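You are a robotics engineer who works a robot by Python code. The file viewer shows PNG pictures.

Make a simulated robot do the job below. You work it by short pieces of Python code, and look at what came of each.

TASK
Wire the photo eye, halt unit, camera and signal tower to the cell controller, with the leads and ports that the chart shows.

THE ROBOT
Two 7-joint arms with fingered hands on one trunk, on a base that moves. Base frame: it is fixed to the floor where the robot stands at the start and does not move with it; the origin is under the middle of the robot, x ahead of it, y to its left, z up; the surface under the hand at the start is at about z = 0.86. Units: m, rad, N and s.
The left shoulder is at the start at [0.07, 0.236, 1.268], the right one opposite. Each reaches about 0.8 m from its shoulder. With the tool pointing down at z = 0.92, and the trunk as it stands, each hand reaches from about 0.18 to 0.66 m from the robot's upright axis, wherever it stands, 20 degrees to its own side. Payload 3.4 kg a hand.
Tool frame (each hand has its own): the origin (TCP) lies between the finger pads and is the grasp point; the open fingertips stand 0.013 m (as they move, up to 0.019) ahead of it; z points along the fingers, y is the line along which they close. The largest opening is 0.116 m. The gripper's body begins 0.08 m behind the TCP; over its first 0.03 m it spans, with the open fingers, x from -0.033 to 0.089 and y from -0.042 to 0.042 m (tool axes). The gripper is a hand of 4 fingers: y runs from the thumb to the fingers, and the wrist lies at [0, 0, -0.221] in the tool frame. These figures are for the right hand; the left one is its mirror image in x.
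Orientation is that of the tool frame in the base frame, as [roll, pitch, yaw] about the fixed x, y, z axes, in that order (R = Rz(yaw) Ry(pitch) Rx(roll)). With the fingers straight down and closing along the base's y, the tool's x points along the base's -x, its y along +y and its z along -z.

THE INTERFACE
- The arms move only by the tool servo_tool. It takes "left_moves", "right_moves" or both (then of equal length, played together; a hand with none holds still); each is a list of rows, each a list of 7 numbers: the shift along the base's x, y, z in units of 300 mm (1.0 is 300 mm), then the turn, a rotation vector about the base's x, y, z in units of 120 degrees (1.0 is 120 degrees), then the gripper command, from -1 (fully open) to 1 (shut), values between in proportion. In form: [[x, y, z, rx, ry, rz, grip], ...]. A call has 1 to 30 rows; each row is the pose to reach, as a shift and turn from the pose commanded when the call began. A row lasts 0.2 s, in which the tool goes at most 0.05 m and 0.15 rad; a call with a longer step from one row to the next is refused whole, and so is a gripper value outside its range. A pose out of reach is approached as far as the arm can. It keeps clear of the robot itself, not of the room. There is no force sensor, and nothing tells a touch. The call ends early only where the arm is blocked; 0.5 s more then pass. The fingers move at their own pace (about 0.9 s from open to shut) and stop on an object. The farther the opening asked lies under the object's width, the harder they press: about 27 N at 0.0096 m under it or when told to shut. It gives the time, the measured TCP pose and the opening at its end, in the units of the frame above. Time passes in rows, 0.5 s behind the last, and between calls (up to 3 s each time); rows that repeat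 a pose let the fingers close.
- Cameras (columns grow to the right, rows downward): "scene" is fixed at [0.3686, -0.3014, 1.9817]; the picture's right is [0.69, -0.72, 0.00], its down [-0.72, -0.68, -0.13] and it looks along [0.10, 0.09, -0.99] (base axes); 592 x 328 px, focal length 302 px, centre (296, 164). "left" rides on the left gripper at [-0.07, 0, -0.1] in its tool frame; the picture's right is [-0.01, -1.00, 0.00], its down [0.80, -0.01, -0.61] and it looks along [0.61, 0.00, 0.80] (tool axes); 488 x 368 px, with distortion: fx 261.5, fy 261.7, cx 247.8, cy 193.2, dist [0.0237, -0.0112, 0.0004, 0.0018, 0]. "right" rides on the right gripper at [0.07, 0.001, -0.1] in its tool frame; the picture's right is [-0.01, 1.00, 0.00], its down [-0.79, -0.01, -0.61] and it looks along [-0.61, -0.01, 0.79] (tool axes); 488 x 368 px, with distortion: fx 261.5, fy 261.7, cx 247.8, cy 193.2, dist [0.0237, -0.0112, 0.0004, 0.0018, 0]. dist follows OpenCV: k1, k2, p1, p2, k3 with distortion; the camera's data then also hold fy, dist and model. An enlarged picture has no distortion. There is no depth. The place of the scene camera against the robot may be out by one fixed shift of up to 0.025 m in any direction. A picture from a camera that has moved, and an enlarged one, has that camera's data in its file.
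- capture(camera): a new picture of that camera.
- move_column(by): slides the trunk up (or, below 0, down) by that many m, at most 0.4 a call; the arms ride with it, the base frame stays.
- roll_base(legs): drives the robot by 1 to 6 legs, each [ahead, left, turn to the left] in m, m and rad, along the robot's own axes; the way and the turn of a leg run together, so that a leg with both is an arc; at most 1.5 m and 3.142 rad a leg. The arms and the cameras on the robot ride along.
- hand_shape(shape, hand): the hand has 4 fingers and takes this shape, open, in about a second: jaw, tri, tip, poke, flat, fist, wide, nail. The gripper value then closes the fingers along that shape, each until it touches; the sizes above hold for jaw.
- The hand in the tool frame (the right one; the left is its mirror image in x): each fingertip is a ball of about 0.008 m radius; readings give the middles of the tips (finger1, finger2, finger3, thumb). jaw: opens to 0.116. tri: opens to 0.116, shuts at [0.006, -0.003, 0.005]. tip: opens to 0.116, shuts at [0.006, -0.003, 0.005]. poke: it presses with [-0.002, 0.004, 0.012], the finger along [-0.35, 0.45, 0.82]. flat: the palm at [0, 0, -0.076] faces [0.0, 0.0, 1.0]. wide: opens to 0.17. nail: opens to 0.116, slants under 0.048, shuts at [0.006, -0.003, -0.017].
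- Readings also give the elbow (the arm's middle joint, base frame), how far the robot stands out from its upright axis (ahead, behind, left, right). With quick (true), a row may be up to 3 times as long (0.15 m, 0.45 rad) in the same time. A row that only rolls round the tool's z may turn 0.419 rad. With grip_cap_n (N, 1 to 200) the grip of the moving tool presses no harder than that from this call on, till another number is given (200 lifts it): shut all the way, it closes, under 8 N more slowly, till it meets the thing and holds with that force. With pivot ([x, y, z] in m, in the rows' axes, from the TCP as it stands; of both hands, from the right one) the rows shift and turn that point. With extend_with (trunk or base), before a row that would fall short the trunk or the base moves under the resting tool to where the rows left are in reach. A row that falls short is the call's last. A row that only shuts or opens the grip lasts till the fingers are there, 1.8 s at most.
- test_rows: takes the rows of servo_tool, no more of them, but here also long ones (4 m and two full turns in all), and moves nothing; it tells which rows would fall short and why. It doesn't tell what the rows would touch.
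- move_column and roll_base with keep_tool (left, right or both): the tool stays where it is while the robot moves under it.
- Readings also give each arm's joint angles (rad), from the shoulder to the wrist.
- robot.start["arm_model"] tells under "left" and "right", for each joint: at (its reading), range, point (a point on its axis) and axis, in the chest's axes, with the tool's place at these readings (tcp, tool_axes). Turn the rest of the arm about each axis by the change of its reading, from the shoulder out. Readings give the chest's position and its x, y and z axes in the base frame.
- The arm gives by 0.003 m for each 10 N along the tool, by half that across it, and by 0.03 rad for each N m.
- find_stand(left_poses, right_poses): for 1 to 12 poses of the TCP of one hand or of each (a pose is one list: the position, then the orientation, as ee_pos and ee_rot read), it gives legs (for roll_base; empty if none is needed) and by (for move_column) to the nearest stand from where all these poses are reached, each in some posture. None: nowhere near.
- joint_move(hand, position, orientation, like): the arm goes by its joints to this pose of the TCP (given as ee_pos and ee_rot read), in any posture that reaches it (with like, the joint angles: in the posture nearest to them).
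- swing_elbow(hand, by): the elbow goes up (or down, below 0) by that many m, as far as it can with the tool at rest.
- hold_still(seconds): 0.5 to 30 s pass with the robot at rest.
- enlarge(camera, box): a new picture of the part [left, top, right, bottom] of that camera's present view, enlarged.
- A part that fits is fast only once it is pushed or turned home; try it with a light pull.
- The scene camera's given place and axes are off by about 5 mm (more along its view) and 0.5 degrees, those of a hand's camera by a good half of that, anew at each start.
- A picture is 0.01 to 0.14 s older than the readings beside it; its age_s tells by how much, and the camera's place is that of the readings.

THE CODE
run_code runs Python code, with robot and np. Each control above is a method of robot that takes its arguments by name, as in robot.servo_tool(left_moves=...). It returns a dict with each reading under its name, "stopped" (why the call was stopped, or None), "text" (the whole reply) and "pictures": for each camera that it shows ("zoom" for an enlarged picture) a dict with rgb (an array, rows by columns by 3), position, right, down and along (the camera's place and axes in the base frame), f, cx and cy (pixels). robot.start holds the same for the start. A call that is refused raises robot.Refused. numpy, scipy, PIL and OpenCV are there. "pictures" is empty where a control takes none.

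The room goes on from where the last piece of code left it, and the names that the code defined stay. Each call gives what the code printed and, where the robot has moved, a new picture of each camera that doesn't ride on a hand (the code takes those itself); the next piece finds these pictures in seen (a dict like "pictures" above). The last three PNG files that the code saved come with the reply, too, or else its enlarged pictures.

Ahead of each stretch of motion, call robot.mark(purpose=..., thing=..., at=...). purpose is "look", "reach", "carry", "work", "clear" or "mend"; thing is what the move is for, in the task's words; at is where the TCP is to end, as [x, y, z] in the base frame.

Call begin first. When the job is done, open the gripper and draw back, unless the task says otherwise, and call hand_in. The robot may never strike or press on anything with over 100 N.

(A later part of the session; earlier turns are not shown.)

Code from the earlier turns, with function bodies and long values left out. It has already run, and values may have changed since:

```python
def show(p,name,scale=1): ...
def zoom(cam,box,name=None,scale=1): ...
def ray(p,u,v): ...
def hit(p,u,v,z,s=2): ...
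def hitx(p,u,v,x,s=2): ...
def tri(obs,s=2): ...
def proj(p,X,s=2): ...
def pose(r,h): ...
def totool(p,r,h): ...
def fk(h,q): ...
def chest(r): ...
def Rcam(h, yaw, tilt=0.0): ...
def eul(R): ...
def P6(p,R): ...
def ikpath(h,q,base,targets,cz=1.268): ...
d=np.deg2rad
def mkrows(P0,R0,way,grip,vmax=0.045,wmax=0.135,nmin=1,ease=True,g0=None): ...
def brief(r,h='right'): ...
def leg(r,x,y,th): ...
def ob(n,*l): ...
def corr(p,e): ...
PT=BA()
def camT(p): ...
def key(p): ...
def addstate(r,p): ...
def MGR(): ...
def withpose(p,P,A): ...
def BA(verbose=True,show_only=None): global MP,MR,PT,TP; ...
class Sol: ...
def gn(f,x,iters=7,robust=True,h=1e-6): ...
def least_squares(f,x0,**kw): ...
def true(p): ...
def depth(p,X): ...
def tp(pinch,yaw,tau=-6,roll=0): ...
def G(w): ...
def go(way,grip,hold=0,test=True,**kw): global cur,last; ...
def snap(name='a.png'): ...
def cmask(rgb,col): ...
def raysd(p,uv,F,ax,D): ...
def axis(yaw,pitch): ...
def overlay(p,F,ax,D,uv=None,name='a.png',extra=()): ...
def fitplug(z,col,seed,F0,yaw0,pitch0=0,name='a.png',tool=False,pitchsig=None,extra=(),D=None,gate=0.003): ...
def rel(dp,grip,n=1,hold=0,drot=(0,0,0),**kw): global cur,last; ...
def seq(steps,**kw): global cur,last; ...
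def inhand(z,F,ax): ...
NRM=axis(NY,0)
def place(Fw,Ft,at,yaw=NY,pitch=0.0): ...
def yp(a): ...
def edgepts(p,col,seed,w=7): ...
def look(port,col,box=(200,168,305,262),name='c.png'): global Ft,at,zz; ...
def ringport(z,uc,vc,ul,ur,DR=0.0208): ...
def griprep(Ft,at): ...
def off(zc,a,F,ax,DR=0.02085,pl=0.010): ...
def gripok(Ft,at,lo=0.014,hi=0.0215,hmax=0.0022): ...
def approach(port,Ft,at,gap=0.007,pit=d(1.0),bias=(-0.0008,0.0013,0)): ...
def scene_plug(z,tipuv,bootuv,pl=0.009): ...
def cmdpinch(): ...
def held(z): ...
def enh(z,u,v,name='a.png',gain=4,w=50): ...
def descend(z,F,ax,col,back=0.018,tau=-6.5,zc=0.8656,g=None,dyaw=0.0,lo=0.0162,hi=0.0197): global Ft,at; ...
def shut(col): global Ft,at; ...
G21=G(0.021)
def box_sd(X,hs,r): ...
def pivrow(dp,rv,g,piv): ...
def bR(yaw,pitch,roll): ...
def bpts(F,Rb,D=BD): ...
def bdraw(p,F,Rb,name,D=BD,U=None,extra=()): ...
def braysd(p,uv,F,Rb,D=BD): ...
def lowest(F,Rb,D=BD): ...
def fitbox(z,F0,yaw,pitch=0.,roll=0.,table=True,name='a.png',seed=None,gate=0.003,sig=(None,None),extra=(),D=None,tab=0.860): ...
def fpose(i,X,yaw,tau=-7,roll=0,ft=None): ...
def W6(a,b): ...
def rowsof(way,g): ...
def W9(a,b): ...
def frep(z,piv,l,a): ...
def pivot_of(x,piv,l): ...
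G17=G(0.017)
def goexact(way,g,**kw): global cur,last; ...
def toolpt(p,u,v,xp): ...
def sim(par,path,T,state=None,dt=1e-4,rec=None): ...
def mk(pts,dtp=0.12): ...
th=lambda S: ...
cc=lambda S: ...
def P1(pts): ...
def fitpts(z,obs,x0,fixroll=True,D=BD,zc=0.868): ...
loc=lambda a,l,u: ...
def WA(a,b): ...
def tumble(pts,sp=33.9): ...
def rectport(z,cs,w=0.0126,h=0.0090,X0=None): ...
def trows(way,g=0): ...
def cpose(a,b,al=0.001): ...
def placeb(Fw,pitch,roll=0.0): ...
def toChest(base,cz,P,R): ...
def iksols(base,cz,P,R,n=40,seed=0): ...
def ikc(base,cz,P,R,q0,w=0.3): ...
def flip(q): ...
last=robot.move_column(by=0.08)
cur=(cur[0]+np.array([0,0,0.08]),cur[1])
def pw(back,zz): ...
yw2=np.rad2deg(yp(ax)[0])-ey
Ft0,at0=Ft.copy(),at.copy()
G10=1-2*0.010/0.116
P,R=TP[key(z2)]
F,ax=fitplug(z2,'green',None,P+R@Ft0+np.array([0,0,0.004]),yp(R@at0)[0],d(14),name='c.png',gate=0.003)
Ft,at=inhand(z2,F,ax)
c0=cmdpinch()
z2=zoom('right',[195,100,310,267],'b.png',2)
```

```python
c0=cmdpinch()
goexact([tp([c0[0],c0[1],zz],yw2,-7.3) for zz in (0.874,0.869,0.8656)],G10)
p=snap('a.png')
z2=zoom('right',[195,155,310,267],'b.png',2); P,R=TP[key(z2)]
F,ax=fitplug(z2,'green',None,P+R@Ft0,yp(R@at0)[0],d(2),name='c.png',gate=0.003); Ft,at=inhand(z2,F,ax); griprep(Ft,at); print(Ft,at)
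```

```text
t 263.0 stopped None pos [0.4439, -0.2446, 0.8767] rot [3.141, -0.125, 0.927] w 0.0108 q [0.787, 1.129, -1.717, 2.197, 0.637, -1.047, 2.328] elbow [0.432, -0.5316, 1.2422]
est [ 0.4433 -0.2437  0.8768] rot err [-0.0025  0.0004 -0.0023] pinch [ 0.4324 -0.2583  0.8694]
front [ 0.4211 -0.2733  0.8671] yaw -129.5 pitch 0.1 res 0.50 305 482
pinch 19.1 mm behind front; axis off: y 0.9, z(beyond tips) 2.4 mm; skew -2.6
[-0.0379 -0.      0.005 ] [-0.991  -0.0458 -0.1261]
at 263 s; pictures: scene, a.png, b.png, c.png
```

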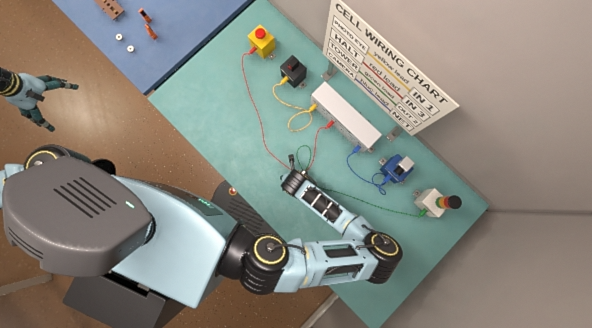

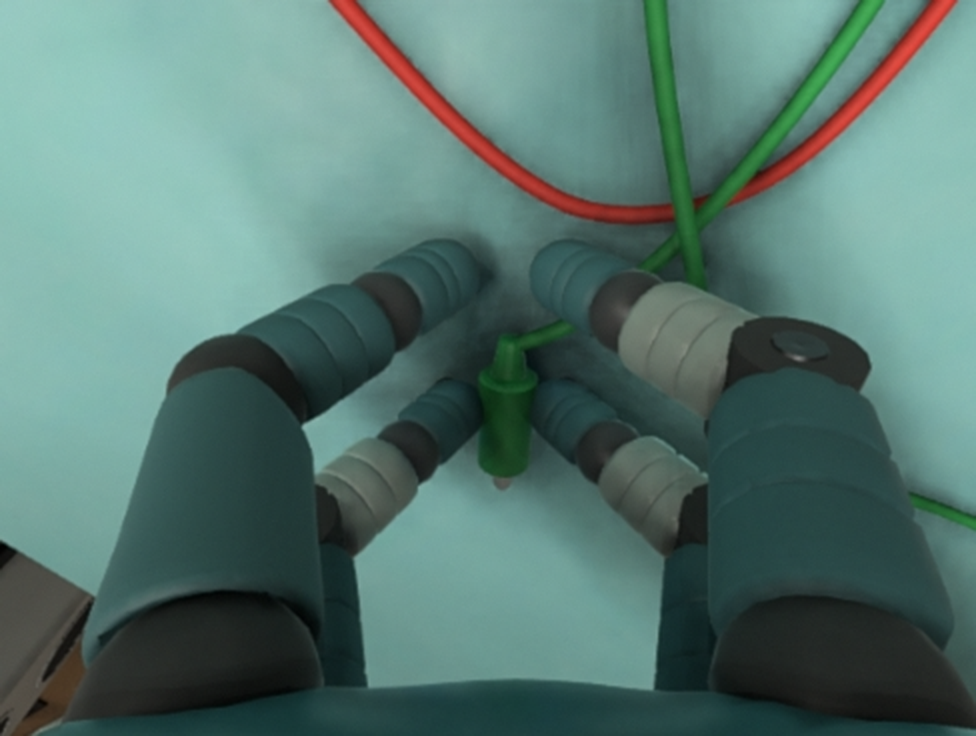

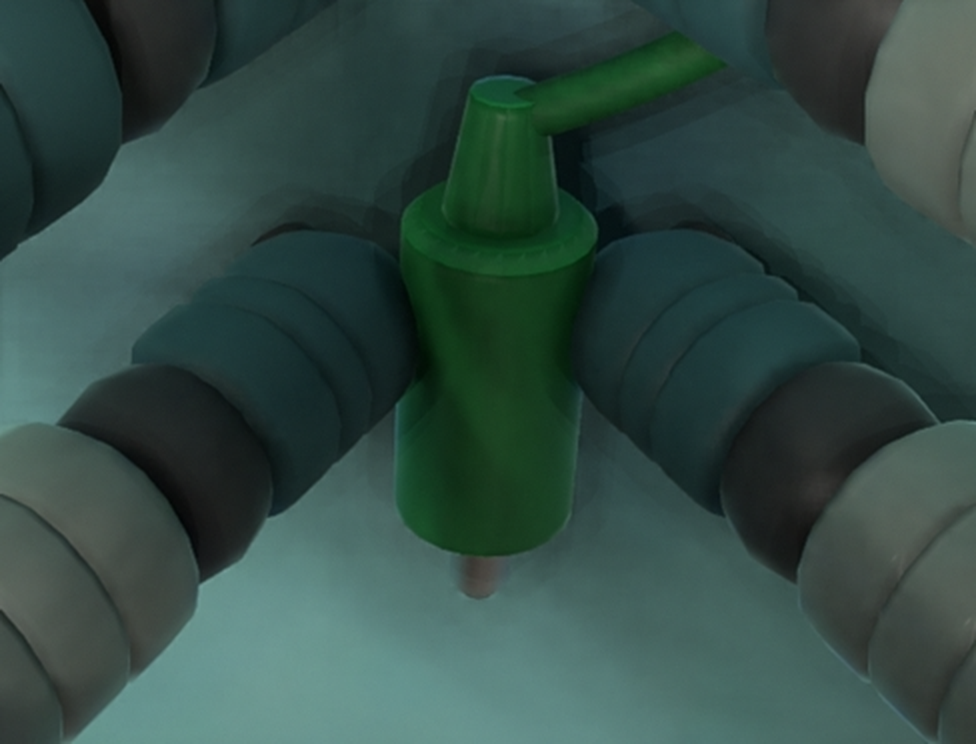

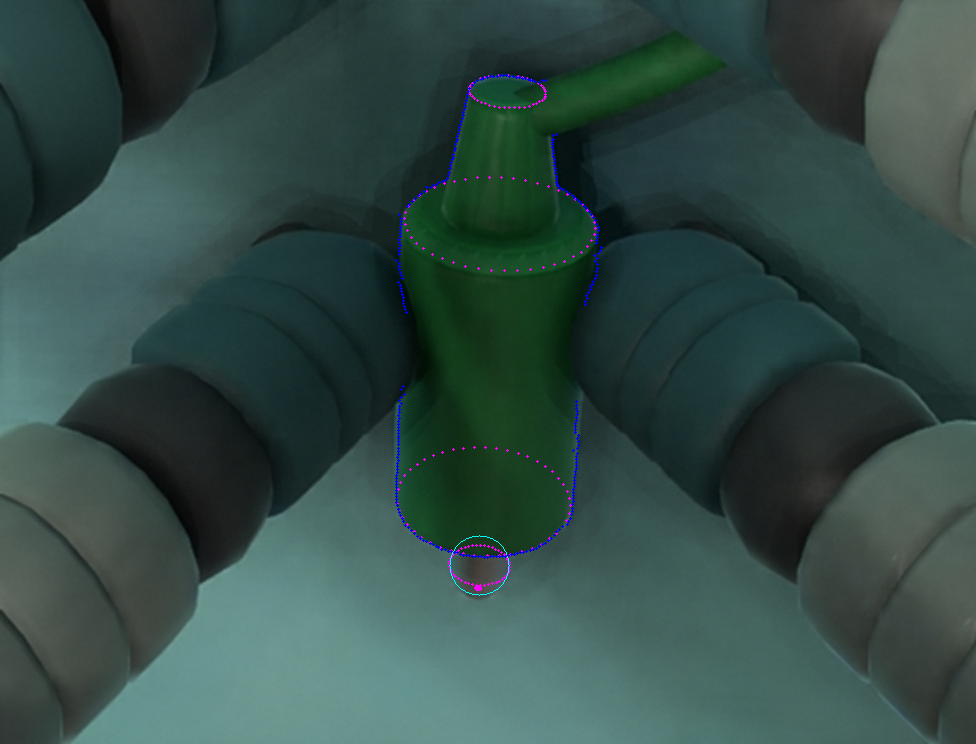

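```python
seq([(np.array([0,0,-0.0003]),G17),(np.array([0,0,-0.0003]),G17),(np.array([0,0,-0.0003]),1),(np.array([0,0,-0.0003]),1)])
p=snap('a.png')
z2=zoom('right',[195,155,310,267],'b.png',2); P,R=TP[key(z2)]
F,ax=fitplug(z2,'green',None,P+R@Ft0,yp(R@at0)[0],d(0),name=None,gate=0.003); Ft,at=inhand(z2,F,ax); griprep(Ft,at); print(Ft,at)
z3=zoom('right',[215,200,297,262],'c.png',2)
```

```text
t 265.0 stopped None pos [0.4438, -0.2429, 0.8753] rot [3.139, -0.125, 0.932] w 0.0053 q [0.784, 1.127, -1.719, 2.196, 0.628, -1.044, 2.33] elbow [0.4269, -0.5325, 1.2427]
est [ 0.4435 -0.2433  0.8743] rot err [-0.0033 -0.0005 -0.0005] pinch [ 0.4326 -0.2579  0.867 ]
front [ 0.4204 -0.2721  0.8666] yaw -129.7 pitch -0.5 res 0.37 283 461
pinch 18.8 mm behind front; axis off: y -0.3, z(beyond tips) 0.3 mm; skew -3.0
[-0.0376 -0.0013  0.0031] [-0.992  -0.0522 -0.1152]
at 265 s; pictures: scene, a.png, b.png, c.png
```

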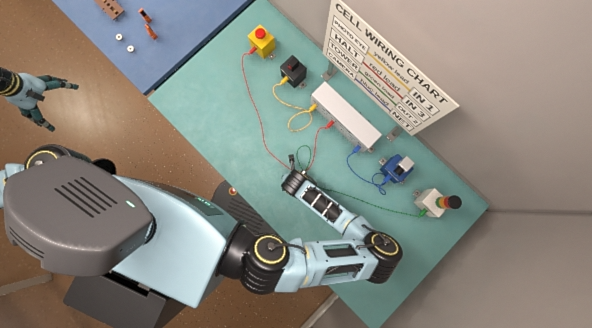

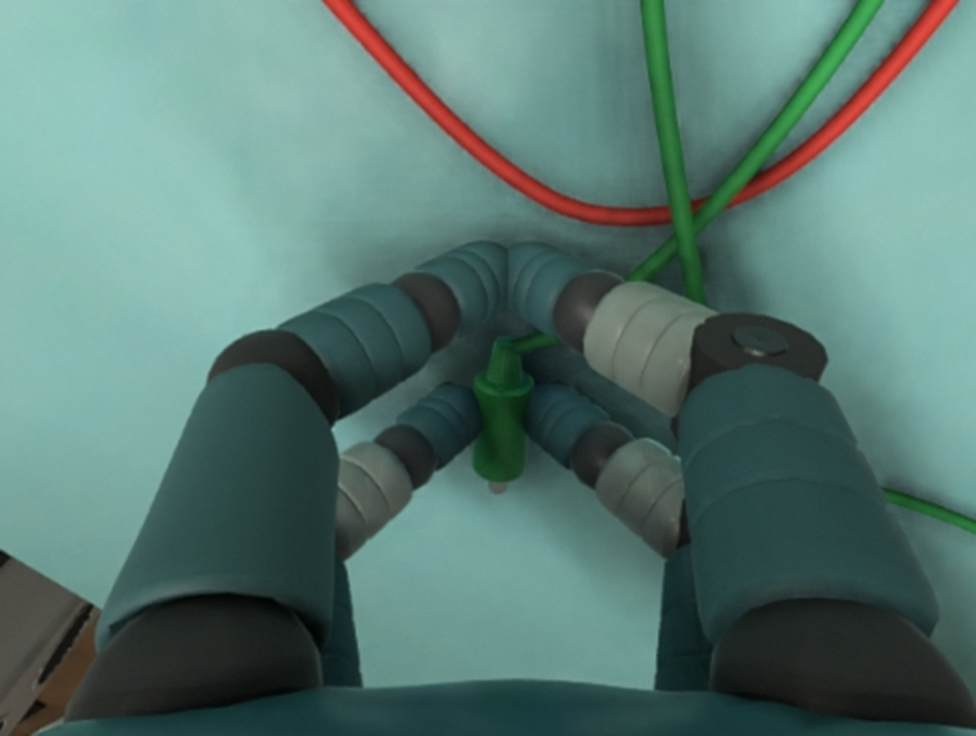

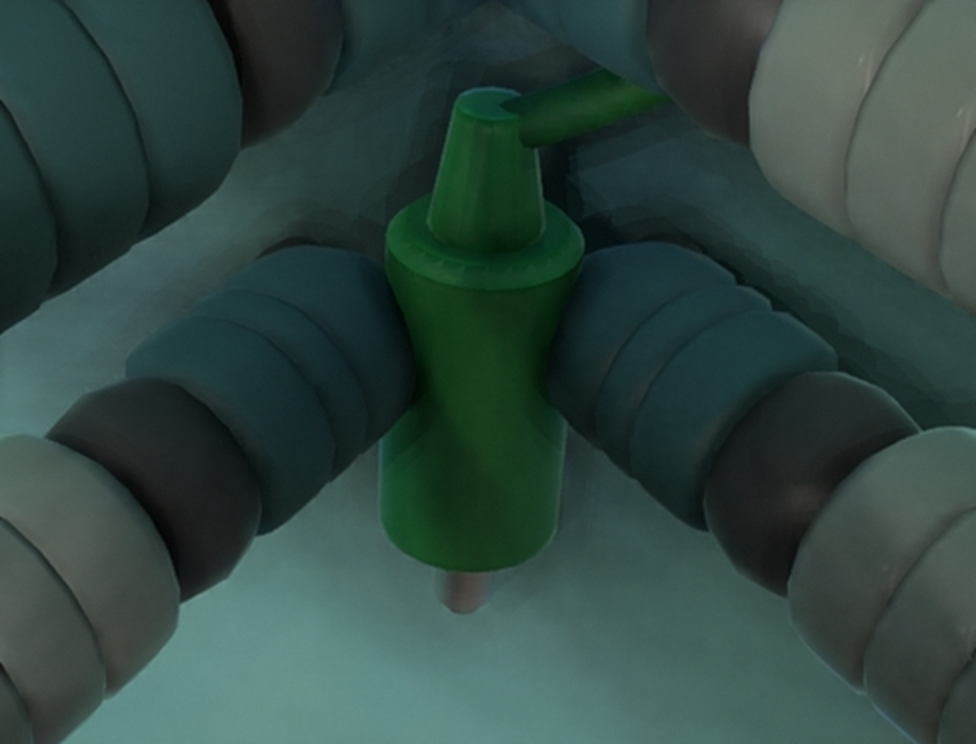

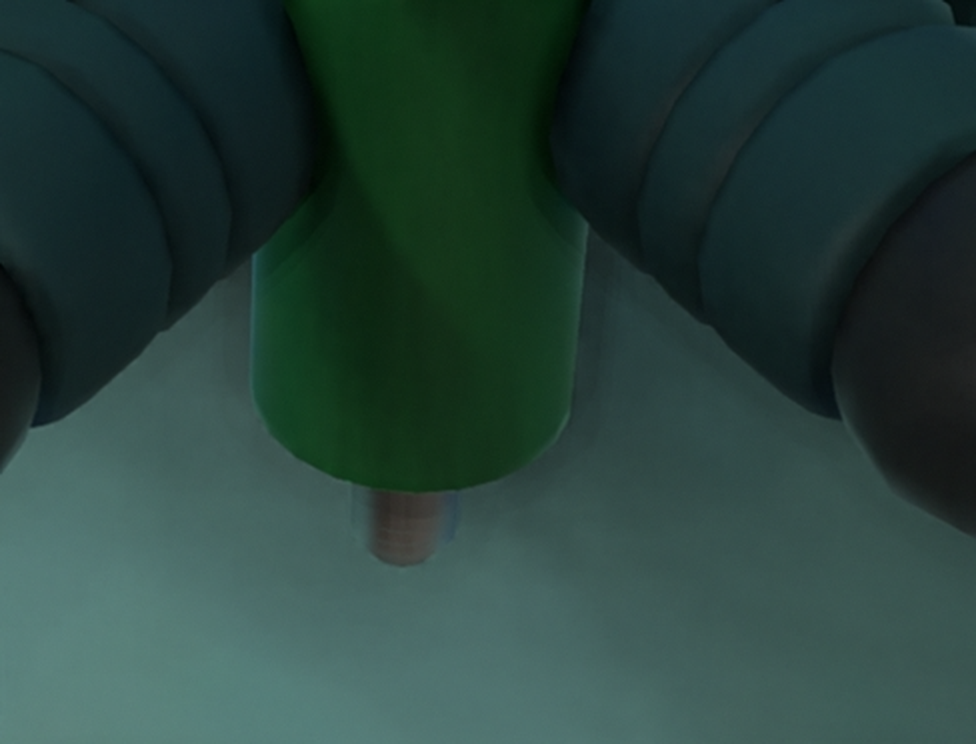

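```python
Ft0,at0=Ft.copy(),at.copy()
ap=approach('OUT2',Ft0,at0,gap=0.007,pit=d(2),bias=(-0.0005,0,0.001))
robot.mark(purpose='carry',thing='green lead plug to OUT 2',at=[float(x) for x in ap[-1][0]])
c0=cmdpinch()
way=[tp([c0[0]+0.003,c0[1]-0.003,0.893],yw2,-7.3),tp([0.47,-0.278,0.932],-108,-7.0),tp([0.54,-0.29,0.945],-62,-6.2)]
print(trows(way+ap,1))
go(way,1,vmax=0.03)
p=snap('a.png')
zs3=zoom('scene',[270,120,440,230],'s.png',2)
```

```text
every row is in reach
right fingertips at the last pose, as now bent (base frame): [[0.621, -0.279, 0.91], [0.659, -0.271, 0.908], [0.659, -0.295, 0.908], [0.621, -0.288, 0.911]]
t 267.8 stopped None pos [0.5311, -0.275, 0.9523] rot [3.14, -0.111, 2.06] w 0.0053 q [1.112, 1.278, -1.663, 2.093, 1.257, -1.112, 0.726] elbow [0.4279, -0.5525, 1.2952]
11 rows; want [ 0.5314 -0.2738  0.952 ]
est [ 0.5313 -0.2748  0.952 ] rot err [0.0034 0.0003 0.0007] pinch [ 0.5399 -0.291   0.9449]
at 268 s; pictures: scene, a.png, s.png
```

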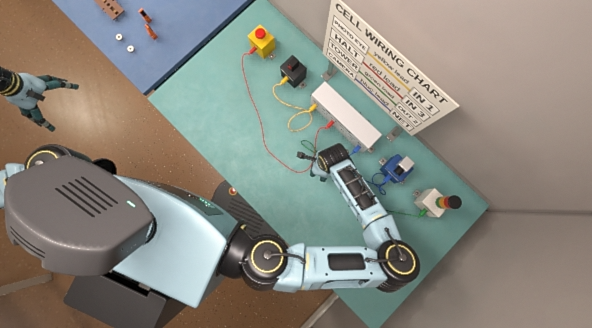

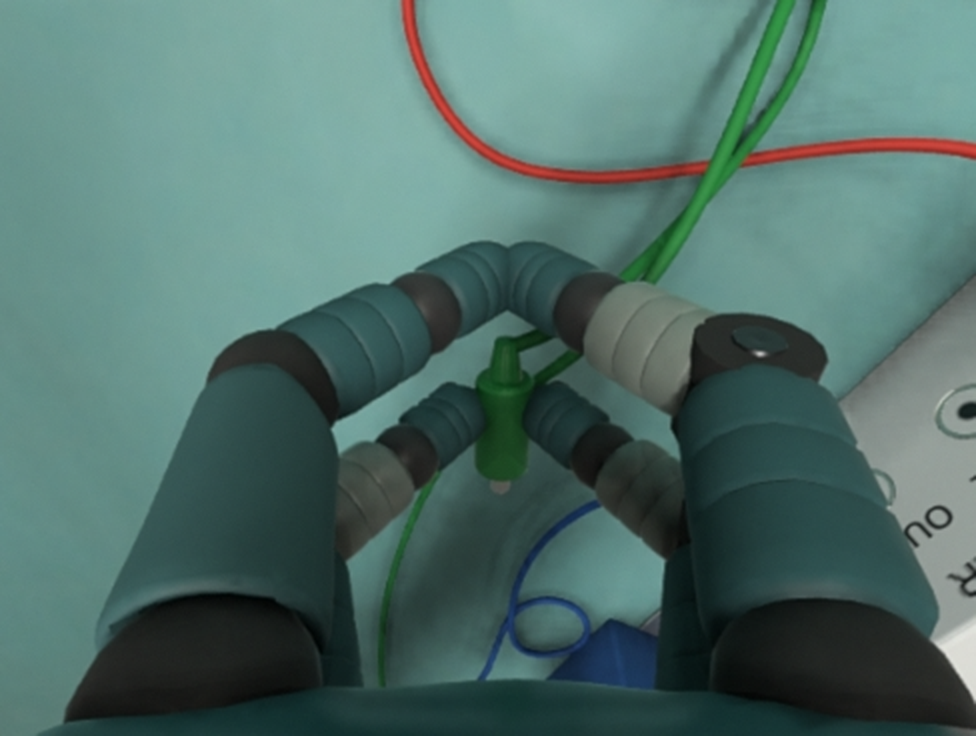

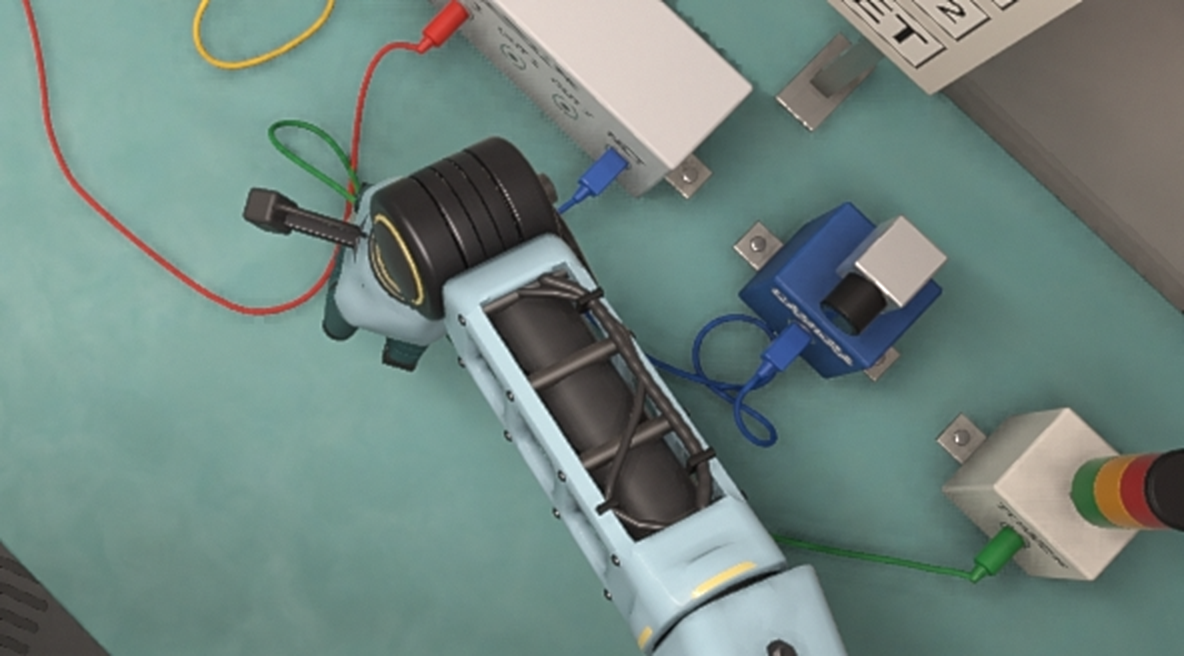

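```python
go([tp([0.60,-0.286,0.925],-22,-5.5)]+ap,1,vmax=0.03)
p=snap('a.png')
z=zoom('right',[215,205,297,267],'b.png',2)
z2=zoom('right',[170,150,340,300],'c.png',2)
print(PT['OUT2'],proj(true(z),PT['OUT2']))
```

```text
t 270.5 stopped None pos [0.6391, -0.284, 0.9116] rot [3.141, -0.083, -3.111] w 0.0052 q [1.15, 0.974, -1.67, 1.511, 1.414, -1.166, -0.677] elbow [0.4792, -0.4869, 1.2737]
10 rows; want [ 0.6407 -0.2832  0.9121]
est [ 0.6392 -0.2837  0.9115] rot err [0.0005 0.0034 0.0017] pinch [ 0.6577 -0.2831  0.905 ]
[ 0.6944 -0.2838  0.905 ] [400.5434 609.0562]
at 270 s; pictures: scene, a.png, b.png, c.png
```

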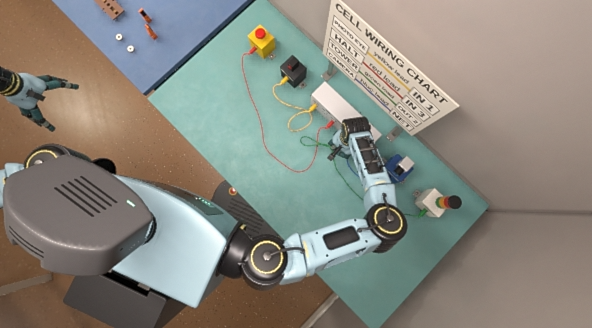

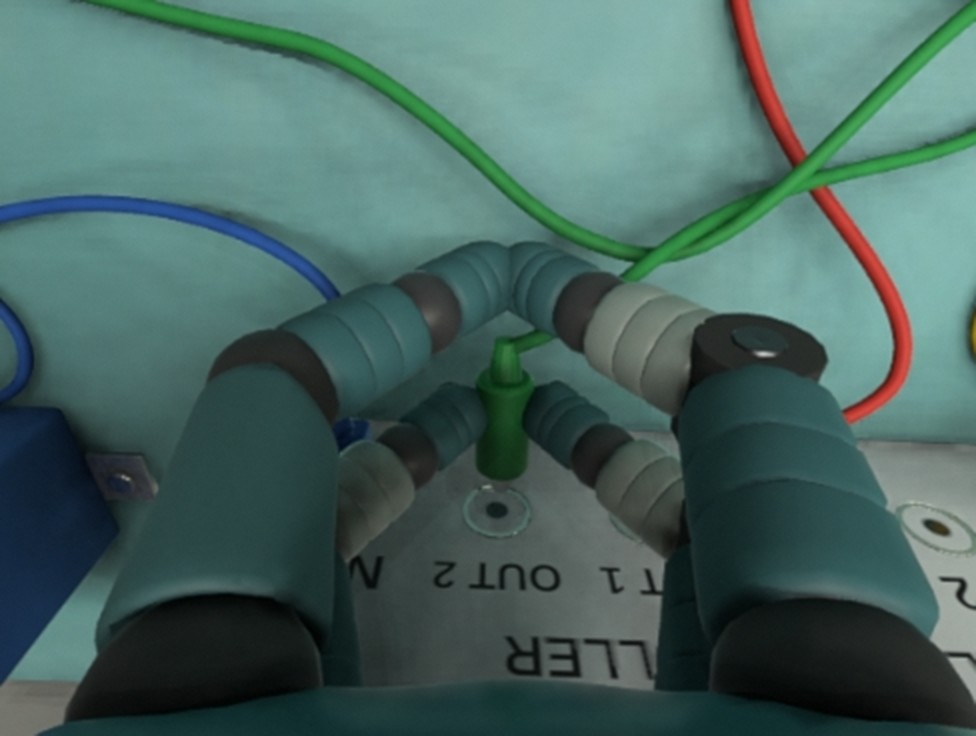

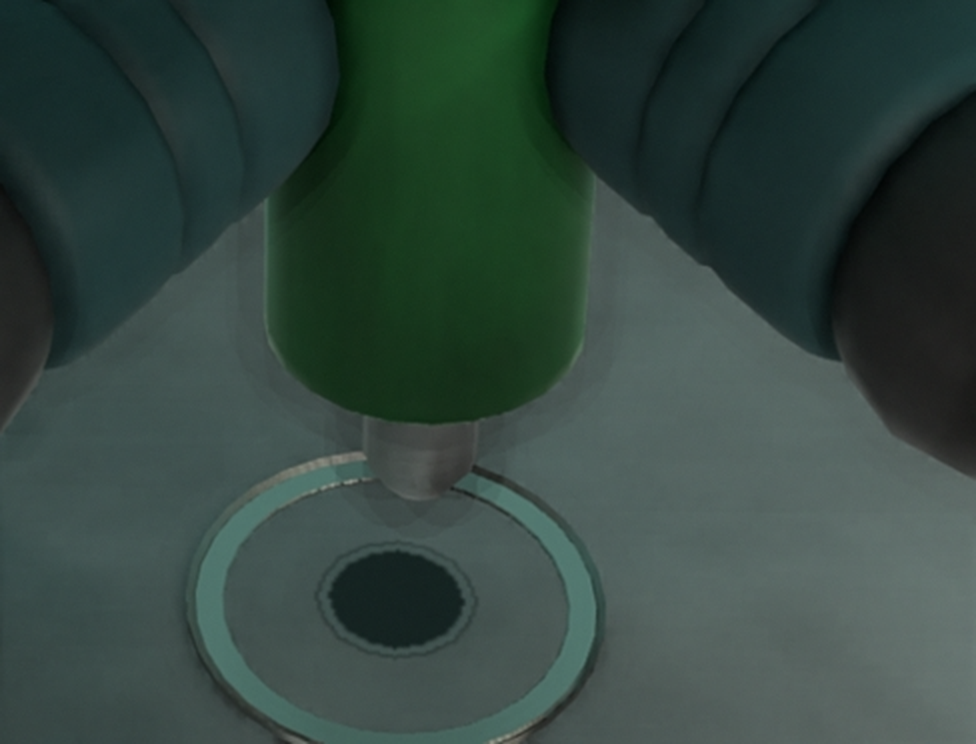

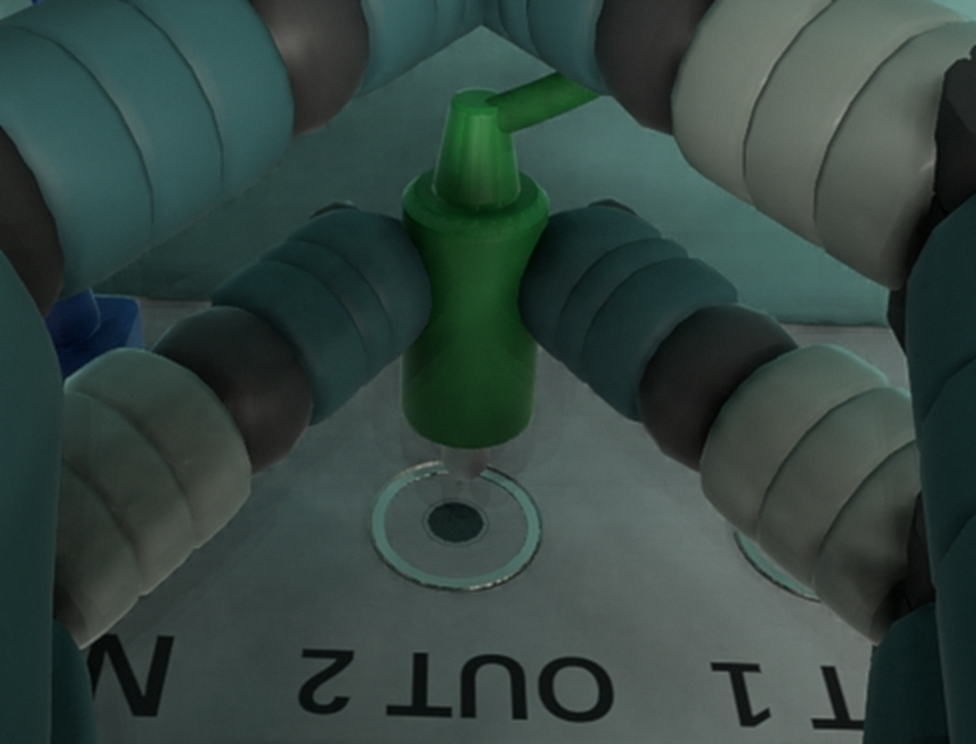

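```python
P,R=TP[key(z)]; Fw=P+R@Ft0; aw=R@at0; tip=Fw+aw*0.009; print('tip',tip,'rel',tip-PT['OUT2'],proj(true(z),tip),np.rad2deg(yp(aw)))
seq([(NRM*0.003+np.array([0,-0.0003,0.0002]),1),(NRM*0.0058+np.array([0,-0.0005,0.0004]),1)])
p=snap(None)
z=zoom('right',[215,205,297,267],'b.png',2)
P,R=TP[key(z)]; Fw=P+R@Ft0; aw=R@at0; tip=Fw+aw*0.009; print('tip',tip,'rel',tip-PT['OUT2'],proj(true(z),tip),proj(true(z),PT['OUT2']))
```

```text
tip [ 0.6855 -0.284   0.9056] rel [-0.009  -0.0002  0.0006] [401.0487 484.8214] [-1.2036  1.8053]
t 271.2 stopped None pos [0.6451, -0.2843, 0.9126] rot [3.141, -0.083, -3.111] w 0.0052 q [1.152, 0.962, -1.665, 1.482, 1.424, -1.169, -0.698] elbow [0.4801, -0.4846, 1.2715]
est [ 0.6451 -0.2839  0.9125] rot err [0.0005 0.0027 0.0013] pinch [ 0.6636 -0.2833  0.9059]
tip [ 0.6913 -0.2843  0.9066] rel [-0.0031 -0.0005  0.0016] [401.0487 484.8214] [409.405  509.2167]
at 271 s; pictures: scene, b.png
```

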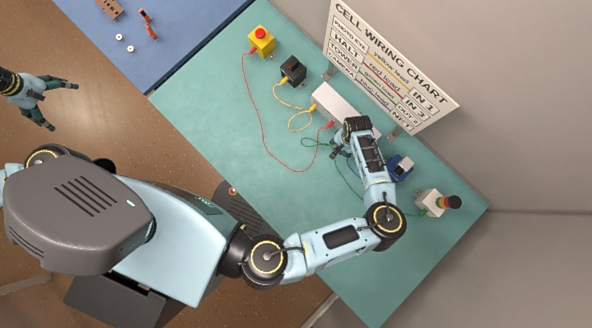

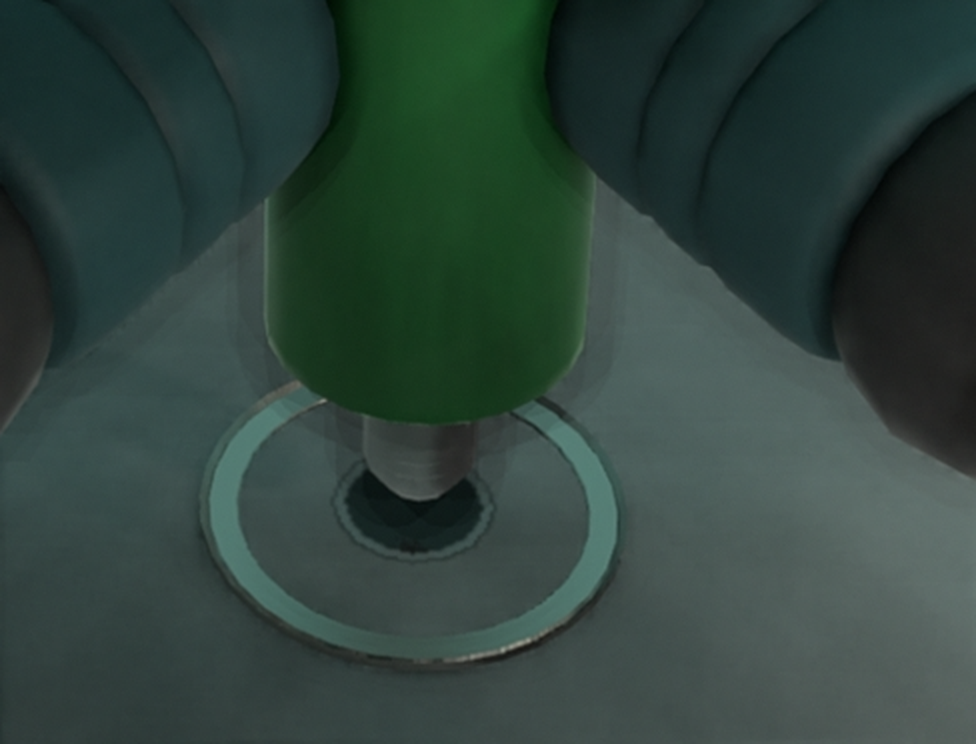

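```python
from PIL import Image
zz_=zoom('right',[232,233,268,260])
a=zz_['rgb'].astype(float); 
b=np.clip((a-8)/(75-8),0,1)**0.8*255
Image.fromarray(b.astype(np.uint8)).resize((976,744),Image.BICUBIC).save('c.png')
a=z['rgb'].astype(float)[200:300,150:270]
b=np.clip((a-8)/(60-8),0,1)**0.8*255
Image.fromarray(b.astype(np.uint8)).resize((960,800),Image.BICUBIC).save('b.png')
```

```text
at 271 s; pictures: c.png, b.png
```

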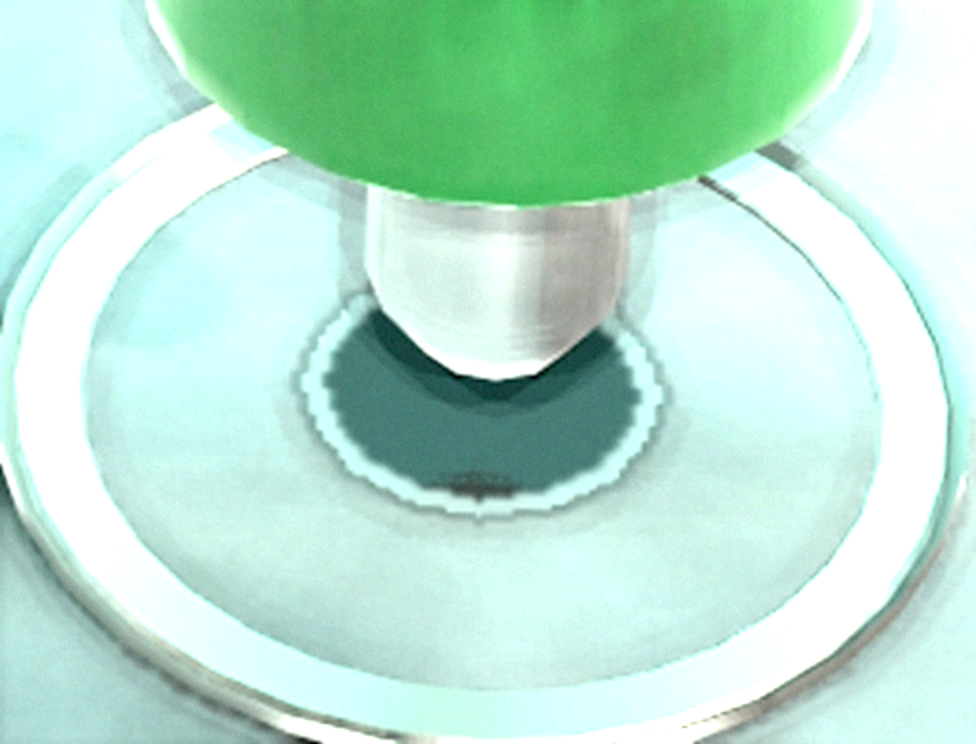

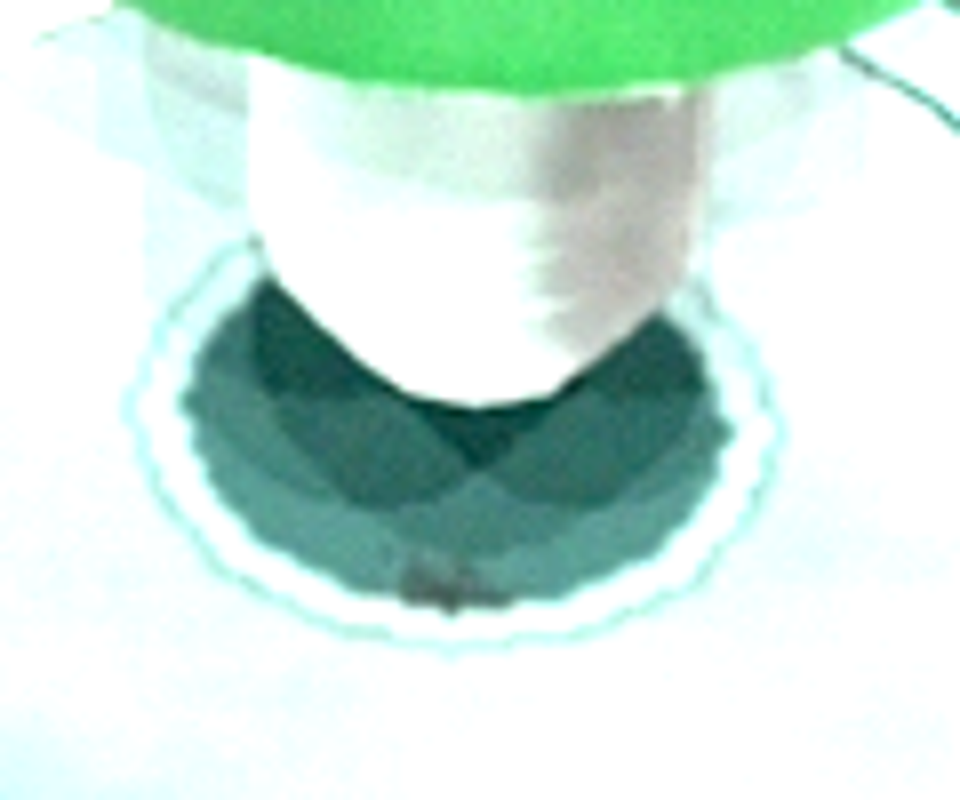

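```python
seq([(NRM*0.0018+np.array([0,0,-0.0009]),1)])
p=snap(None)
z=zoom('right',[215,205,297,267],'b.png',2)
P,R=TP[key(z)]; Fw=P+R@Ft0; aw=R@at0; tip=Fw+aw*0.009; print('tip',tip,'rel',tip-PT['OUT2'],proj(true(z),tip),proj(true(z),PT['OUT2']))
print('lag',cur[0]-np.array(last['right_ee_pos']))
```

```text
t 271.9 stopped None pos [0.6468, -0.2848, 0.9114] rot [3.141, -0.083, -3.111] w 0.0052 q [1.15, 0.956, -1.663, 1.471, 1.426, -1.168, -0.703] elbow [0.4785, -0.484, 1.2703]
est [ 0.6466 -0.2844  0.9108] rot err [0.0007 0.003  0.0009] pinch [ 0.6651 -0.2839  0.9042]
tip [ 0.6928 -0.2848  0.9048] rel [-0.0016 -0.001  -0.0002] [401.0487 484.8214] [421.1317 513.17  ]
lag [0.0015 0.0009 0.0002]
at 272 s; pictures: scene, b.png
```

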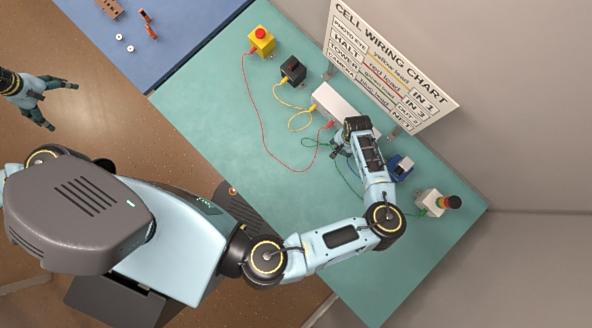

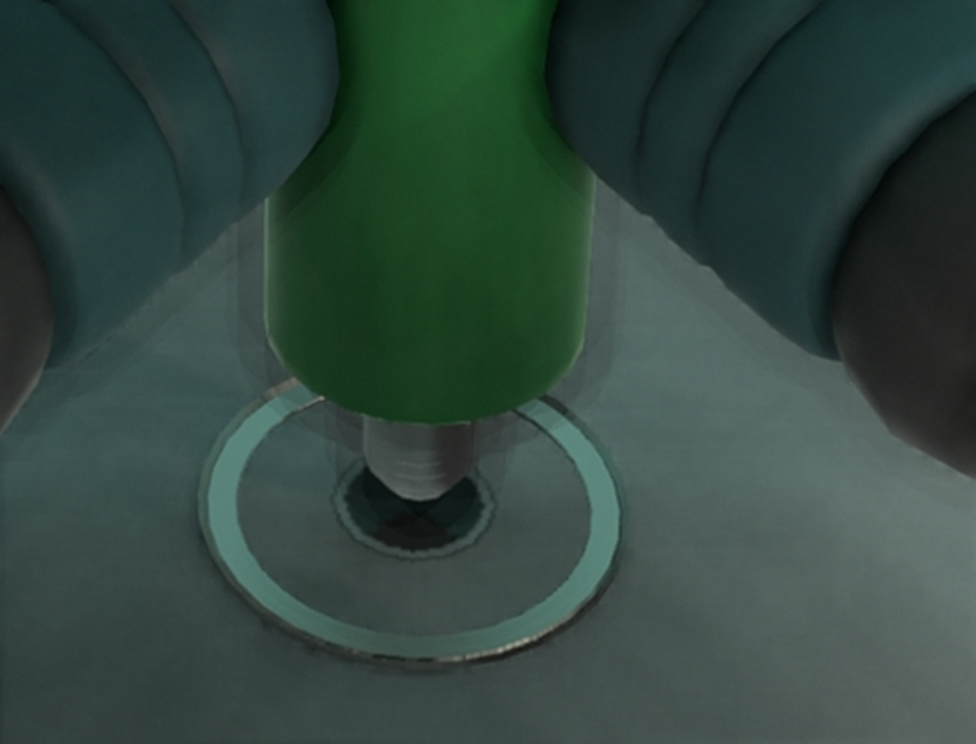

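```python
robot.mark(purpose='work',thing='green plug into OUT 2',at=[0.658,-0.285,0.911])
seq([(NRM*0.0022+np.array([0,0,0.0001]),1),(NRM*0.0045+np.array([0,0,0.0002]),1)])
p=snap(None)
z=zoom('right',[215,205,297,267],'b.png',2)
P,R=TP[key(z)]; Fw=P+R@Ft0; aw=R@at0; tip=Fw+aw*0.009; print('tip',tip,'rel',tip-PT['OUT2'])
print('lag',cur[0]-np.array(last['right_ee_pos']))
```

```text
t 272.6 stopped None pos [0.6509, -0.2838, 0.9118] rot [-3.141, -0.086, -3.111] w 0.0052 q [1.15, 0.942, -1.66, 1.443, 1.435, -1.173, -0.719] elbow [0.4802, -0.4811, 1.2726]
est [ 0.6508 -0.2844  0.9114] rot err [0.0004 0.0058 0.0009] pinch [ 0.6693 -0.2838  0.9048]
tip [ 0.697  -0.2848  0.9053] rel [ 0.0026 -0.001   0.0003]
lag [ 0.0019 -0.0002  0.    ]
at 273 s; pictures: scene, b.png
```

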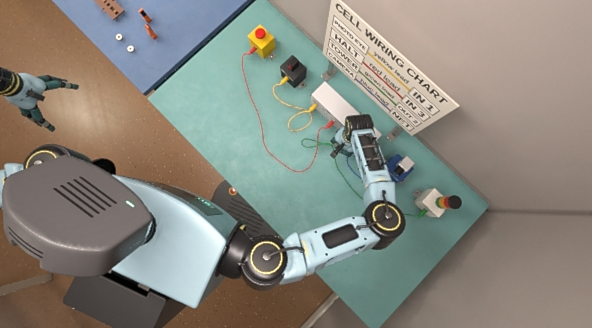

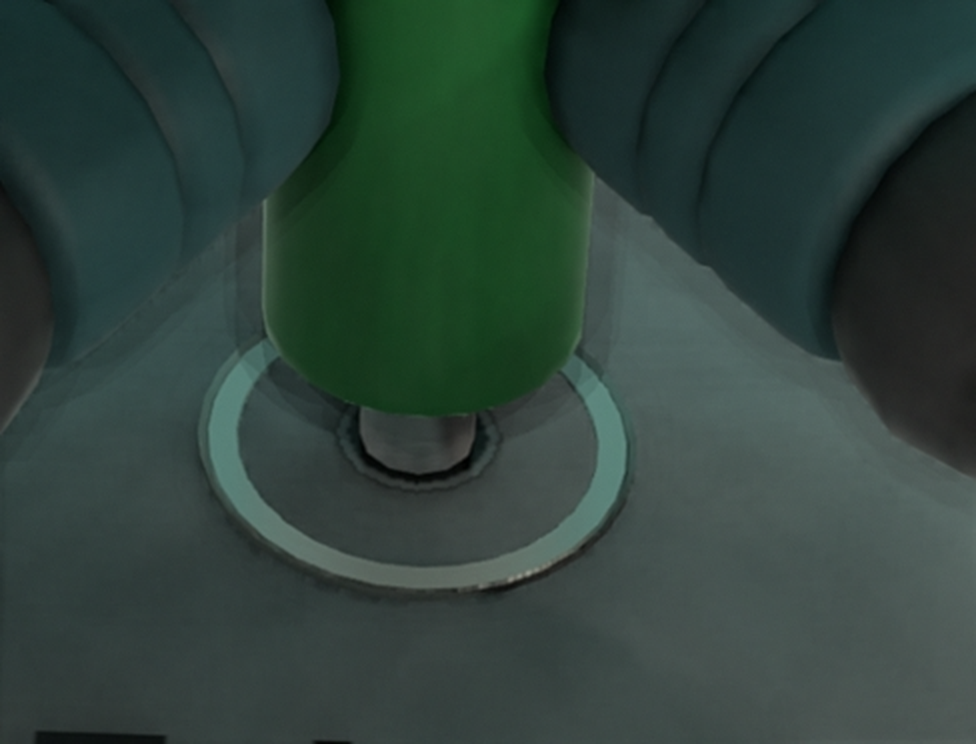

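```python
seq([(NRM*0.003,1),(NRM*0.006,1),(NRM*0.009,1)])
p=snap(None)
z=zoom('right',[215,200,297,262],'b.png',2)
print('lag',cur[0]-np.array(last['right_ee_pos']))
```

```text
t 273.9 stopped None pos [0.6588, -0.2845, 0.9119] rot [-3.141, -0.089, -3.11] w 0.0052 q [1.152, 0.923, -1.651, 1.398, 1.449, -1.182, -0.75] elbow [0.4834, -0.4777, 1.2668]
est [ 0.6582 -0.2839  0.912 ] rot err [-0.0008  0.0081  0.0021] pinch [ 0.6767 -0.2833  0.9053]
lag [ 0.003   0.0003 -0.0001]
at 274 s; pictures: scene, b.png
```

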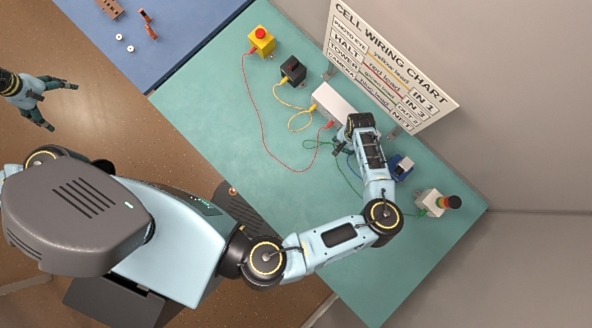

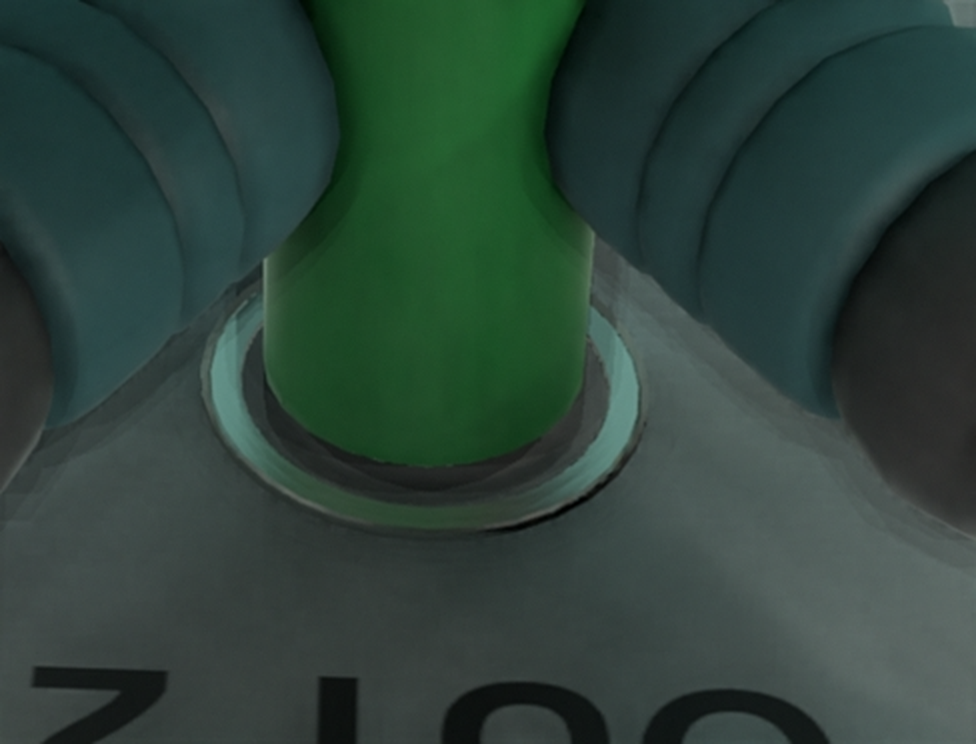

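```python
seq([(NRM*0.003,1),(NRM*0.006,1)])
p=snap(None)
z=zoom('right',[215,200,297,262],'b.png',2)
print('lag',cur[0]-np.array(last['right_ee_pos']))
```

```text
t 274.9 stopped None pos [0.6596, -0.2846, 0.9133] rot [3.141, -0.091, -3.111] w 0.0052 q [1.15, 0.909, -1.646, 1.37, 1.457, -1.185, -0.768] elbow [0.4878, -0.4753, 1.2699]
est [ 0.6597 -0.2841  0.9128] rot err [0.0005 0.0099 0.0019] pinch [ 0.6781 -0.2835  0.9061]
lag [ 0.0082  0.0003 -0.0015]
at 275 s; pictures: scene, b.png
```

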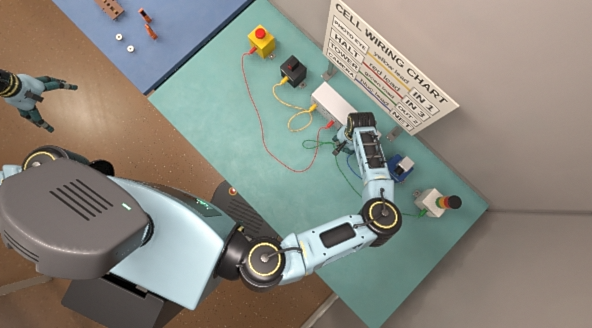

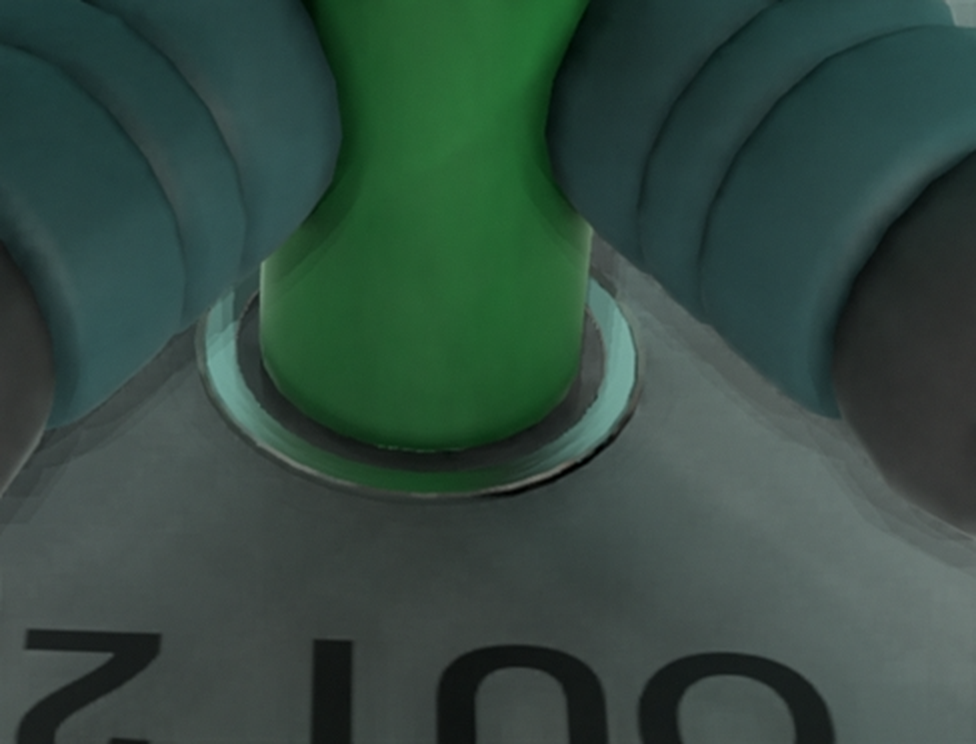

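```python
seq([(-NRM*0.0035,1),(-NRM*0.007,1),(-NRM*0.0095,1)])
p=snap(None)
z=zoom('right',[215,200,297,262],'b.png',2)
print('lag',cur[0]-np.array(last['right_ee_pos']))
```

```text
t 275.9 stopped None pos [0.6587, -0.2836, 0.9131] rot [3.14, -0.085, -3.113] w 0.0052 q [1.148, 0.929, -1.646, 1.41, 1.44, -1.18, -0.74] elbow [0.4832, -0.478, 1.2681]
est [ 0.6584 -0.2836  0.9122] rot err [ 0.0016  0.003  -0.0009] pinch [ 0.677  -0.2831  0.9056]
lag [-0.0004 -0.0005 -0.0013]
at 276 s; pictures: scene, b.png
```

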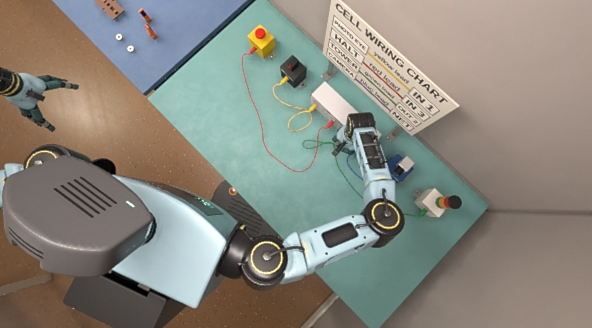

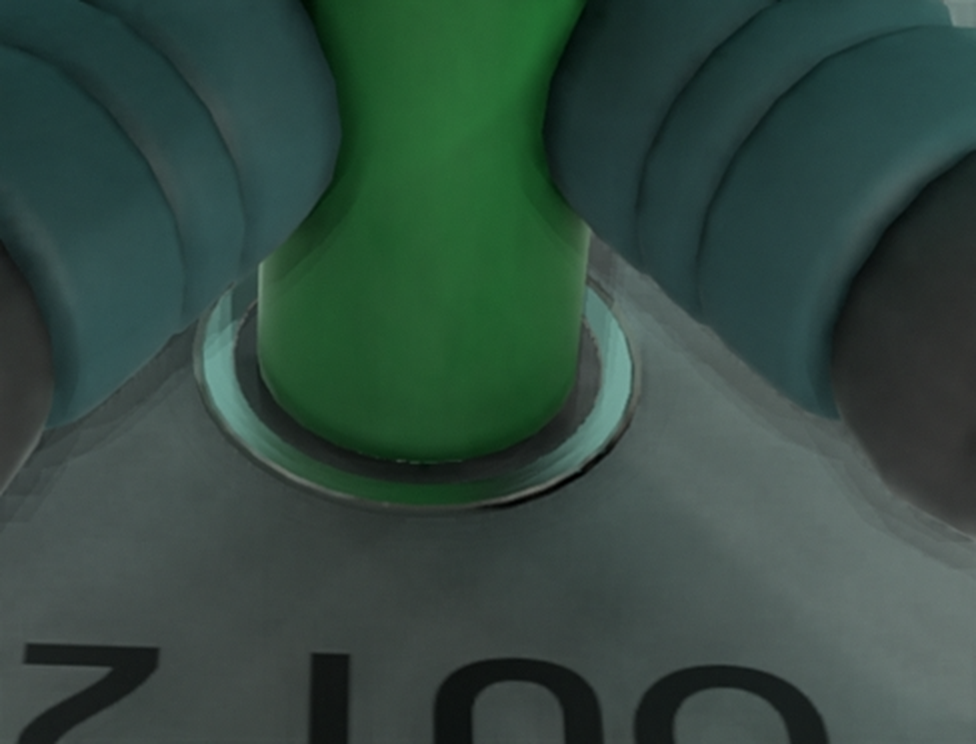

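```python
robot.mark(purpose='clear',thing='green plug in OUT 2',at=[0.50,-0.42,1.05])
seq([(NRM*0.001,G21),(NRM*0.001,G21)])
p=snap('a.png')
z=zoom('right',[215,200,297,262],'b.png',2)
```

```text
t 277.1 stopped None pos [0.6589, -0.2862, 0.9127] rot [3.139, -0.083, -3.111] w 0.021 q [1.148, 0.93, -1.646, 1.41, 1.44, -1.18, -0.742] elbow [0.4837, -0.4773, 1.267]
est [ 0.6589 -0.2851  0.9121] rot err [0.0022 0.0019 0.0005] pinch [ 0.6774 -0.2845  0.9055]
at 277 s; pictures: scene, a.png, b.png
```

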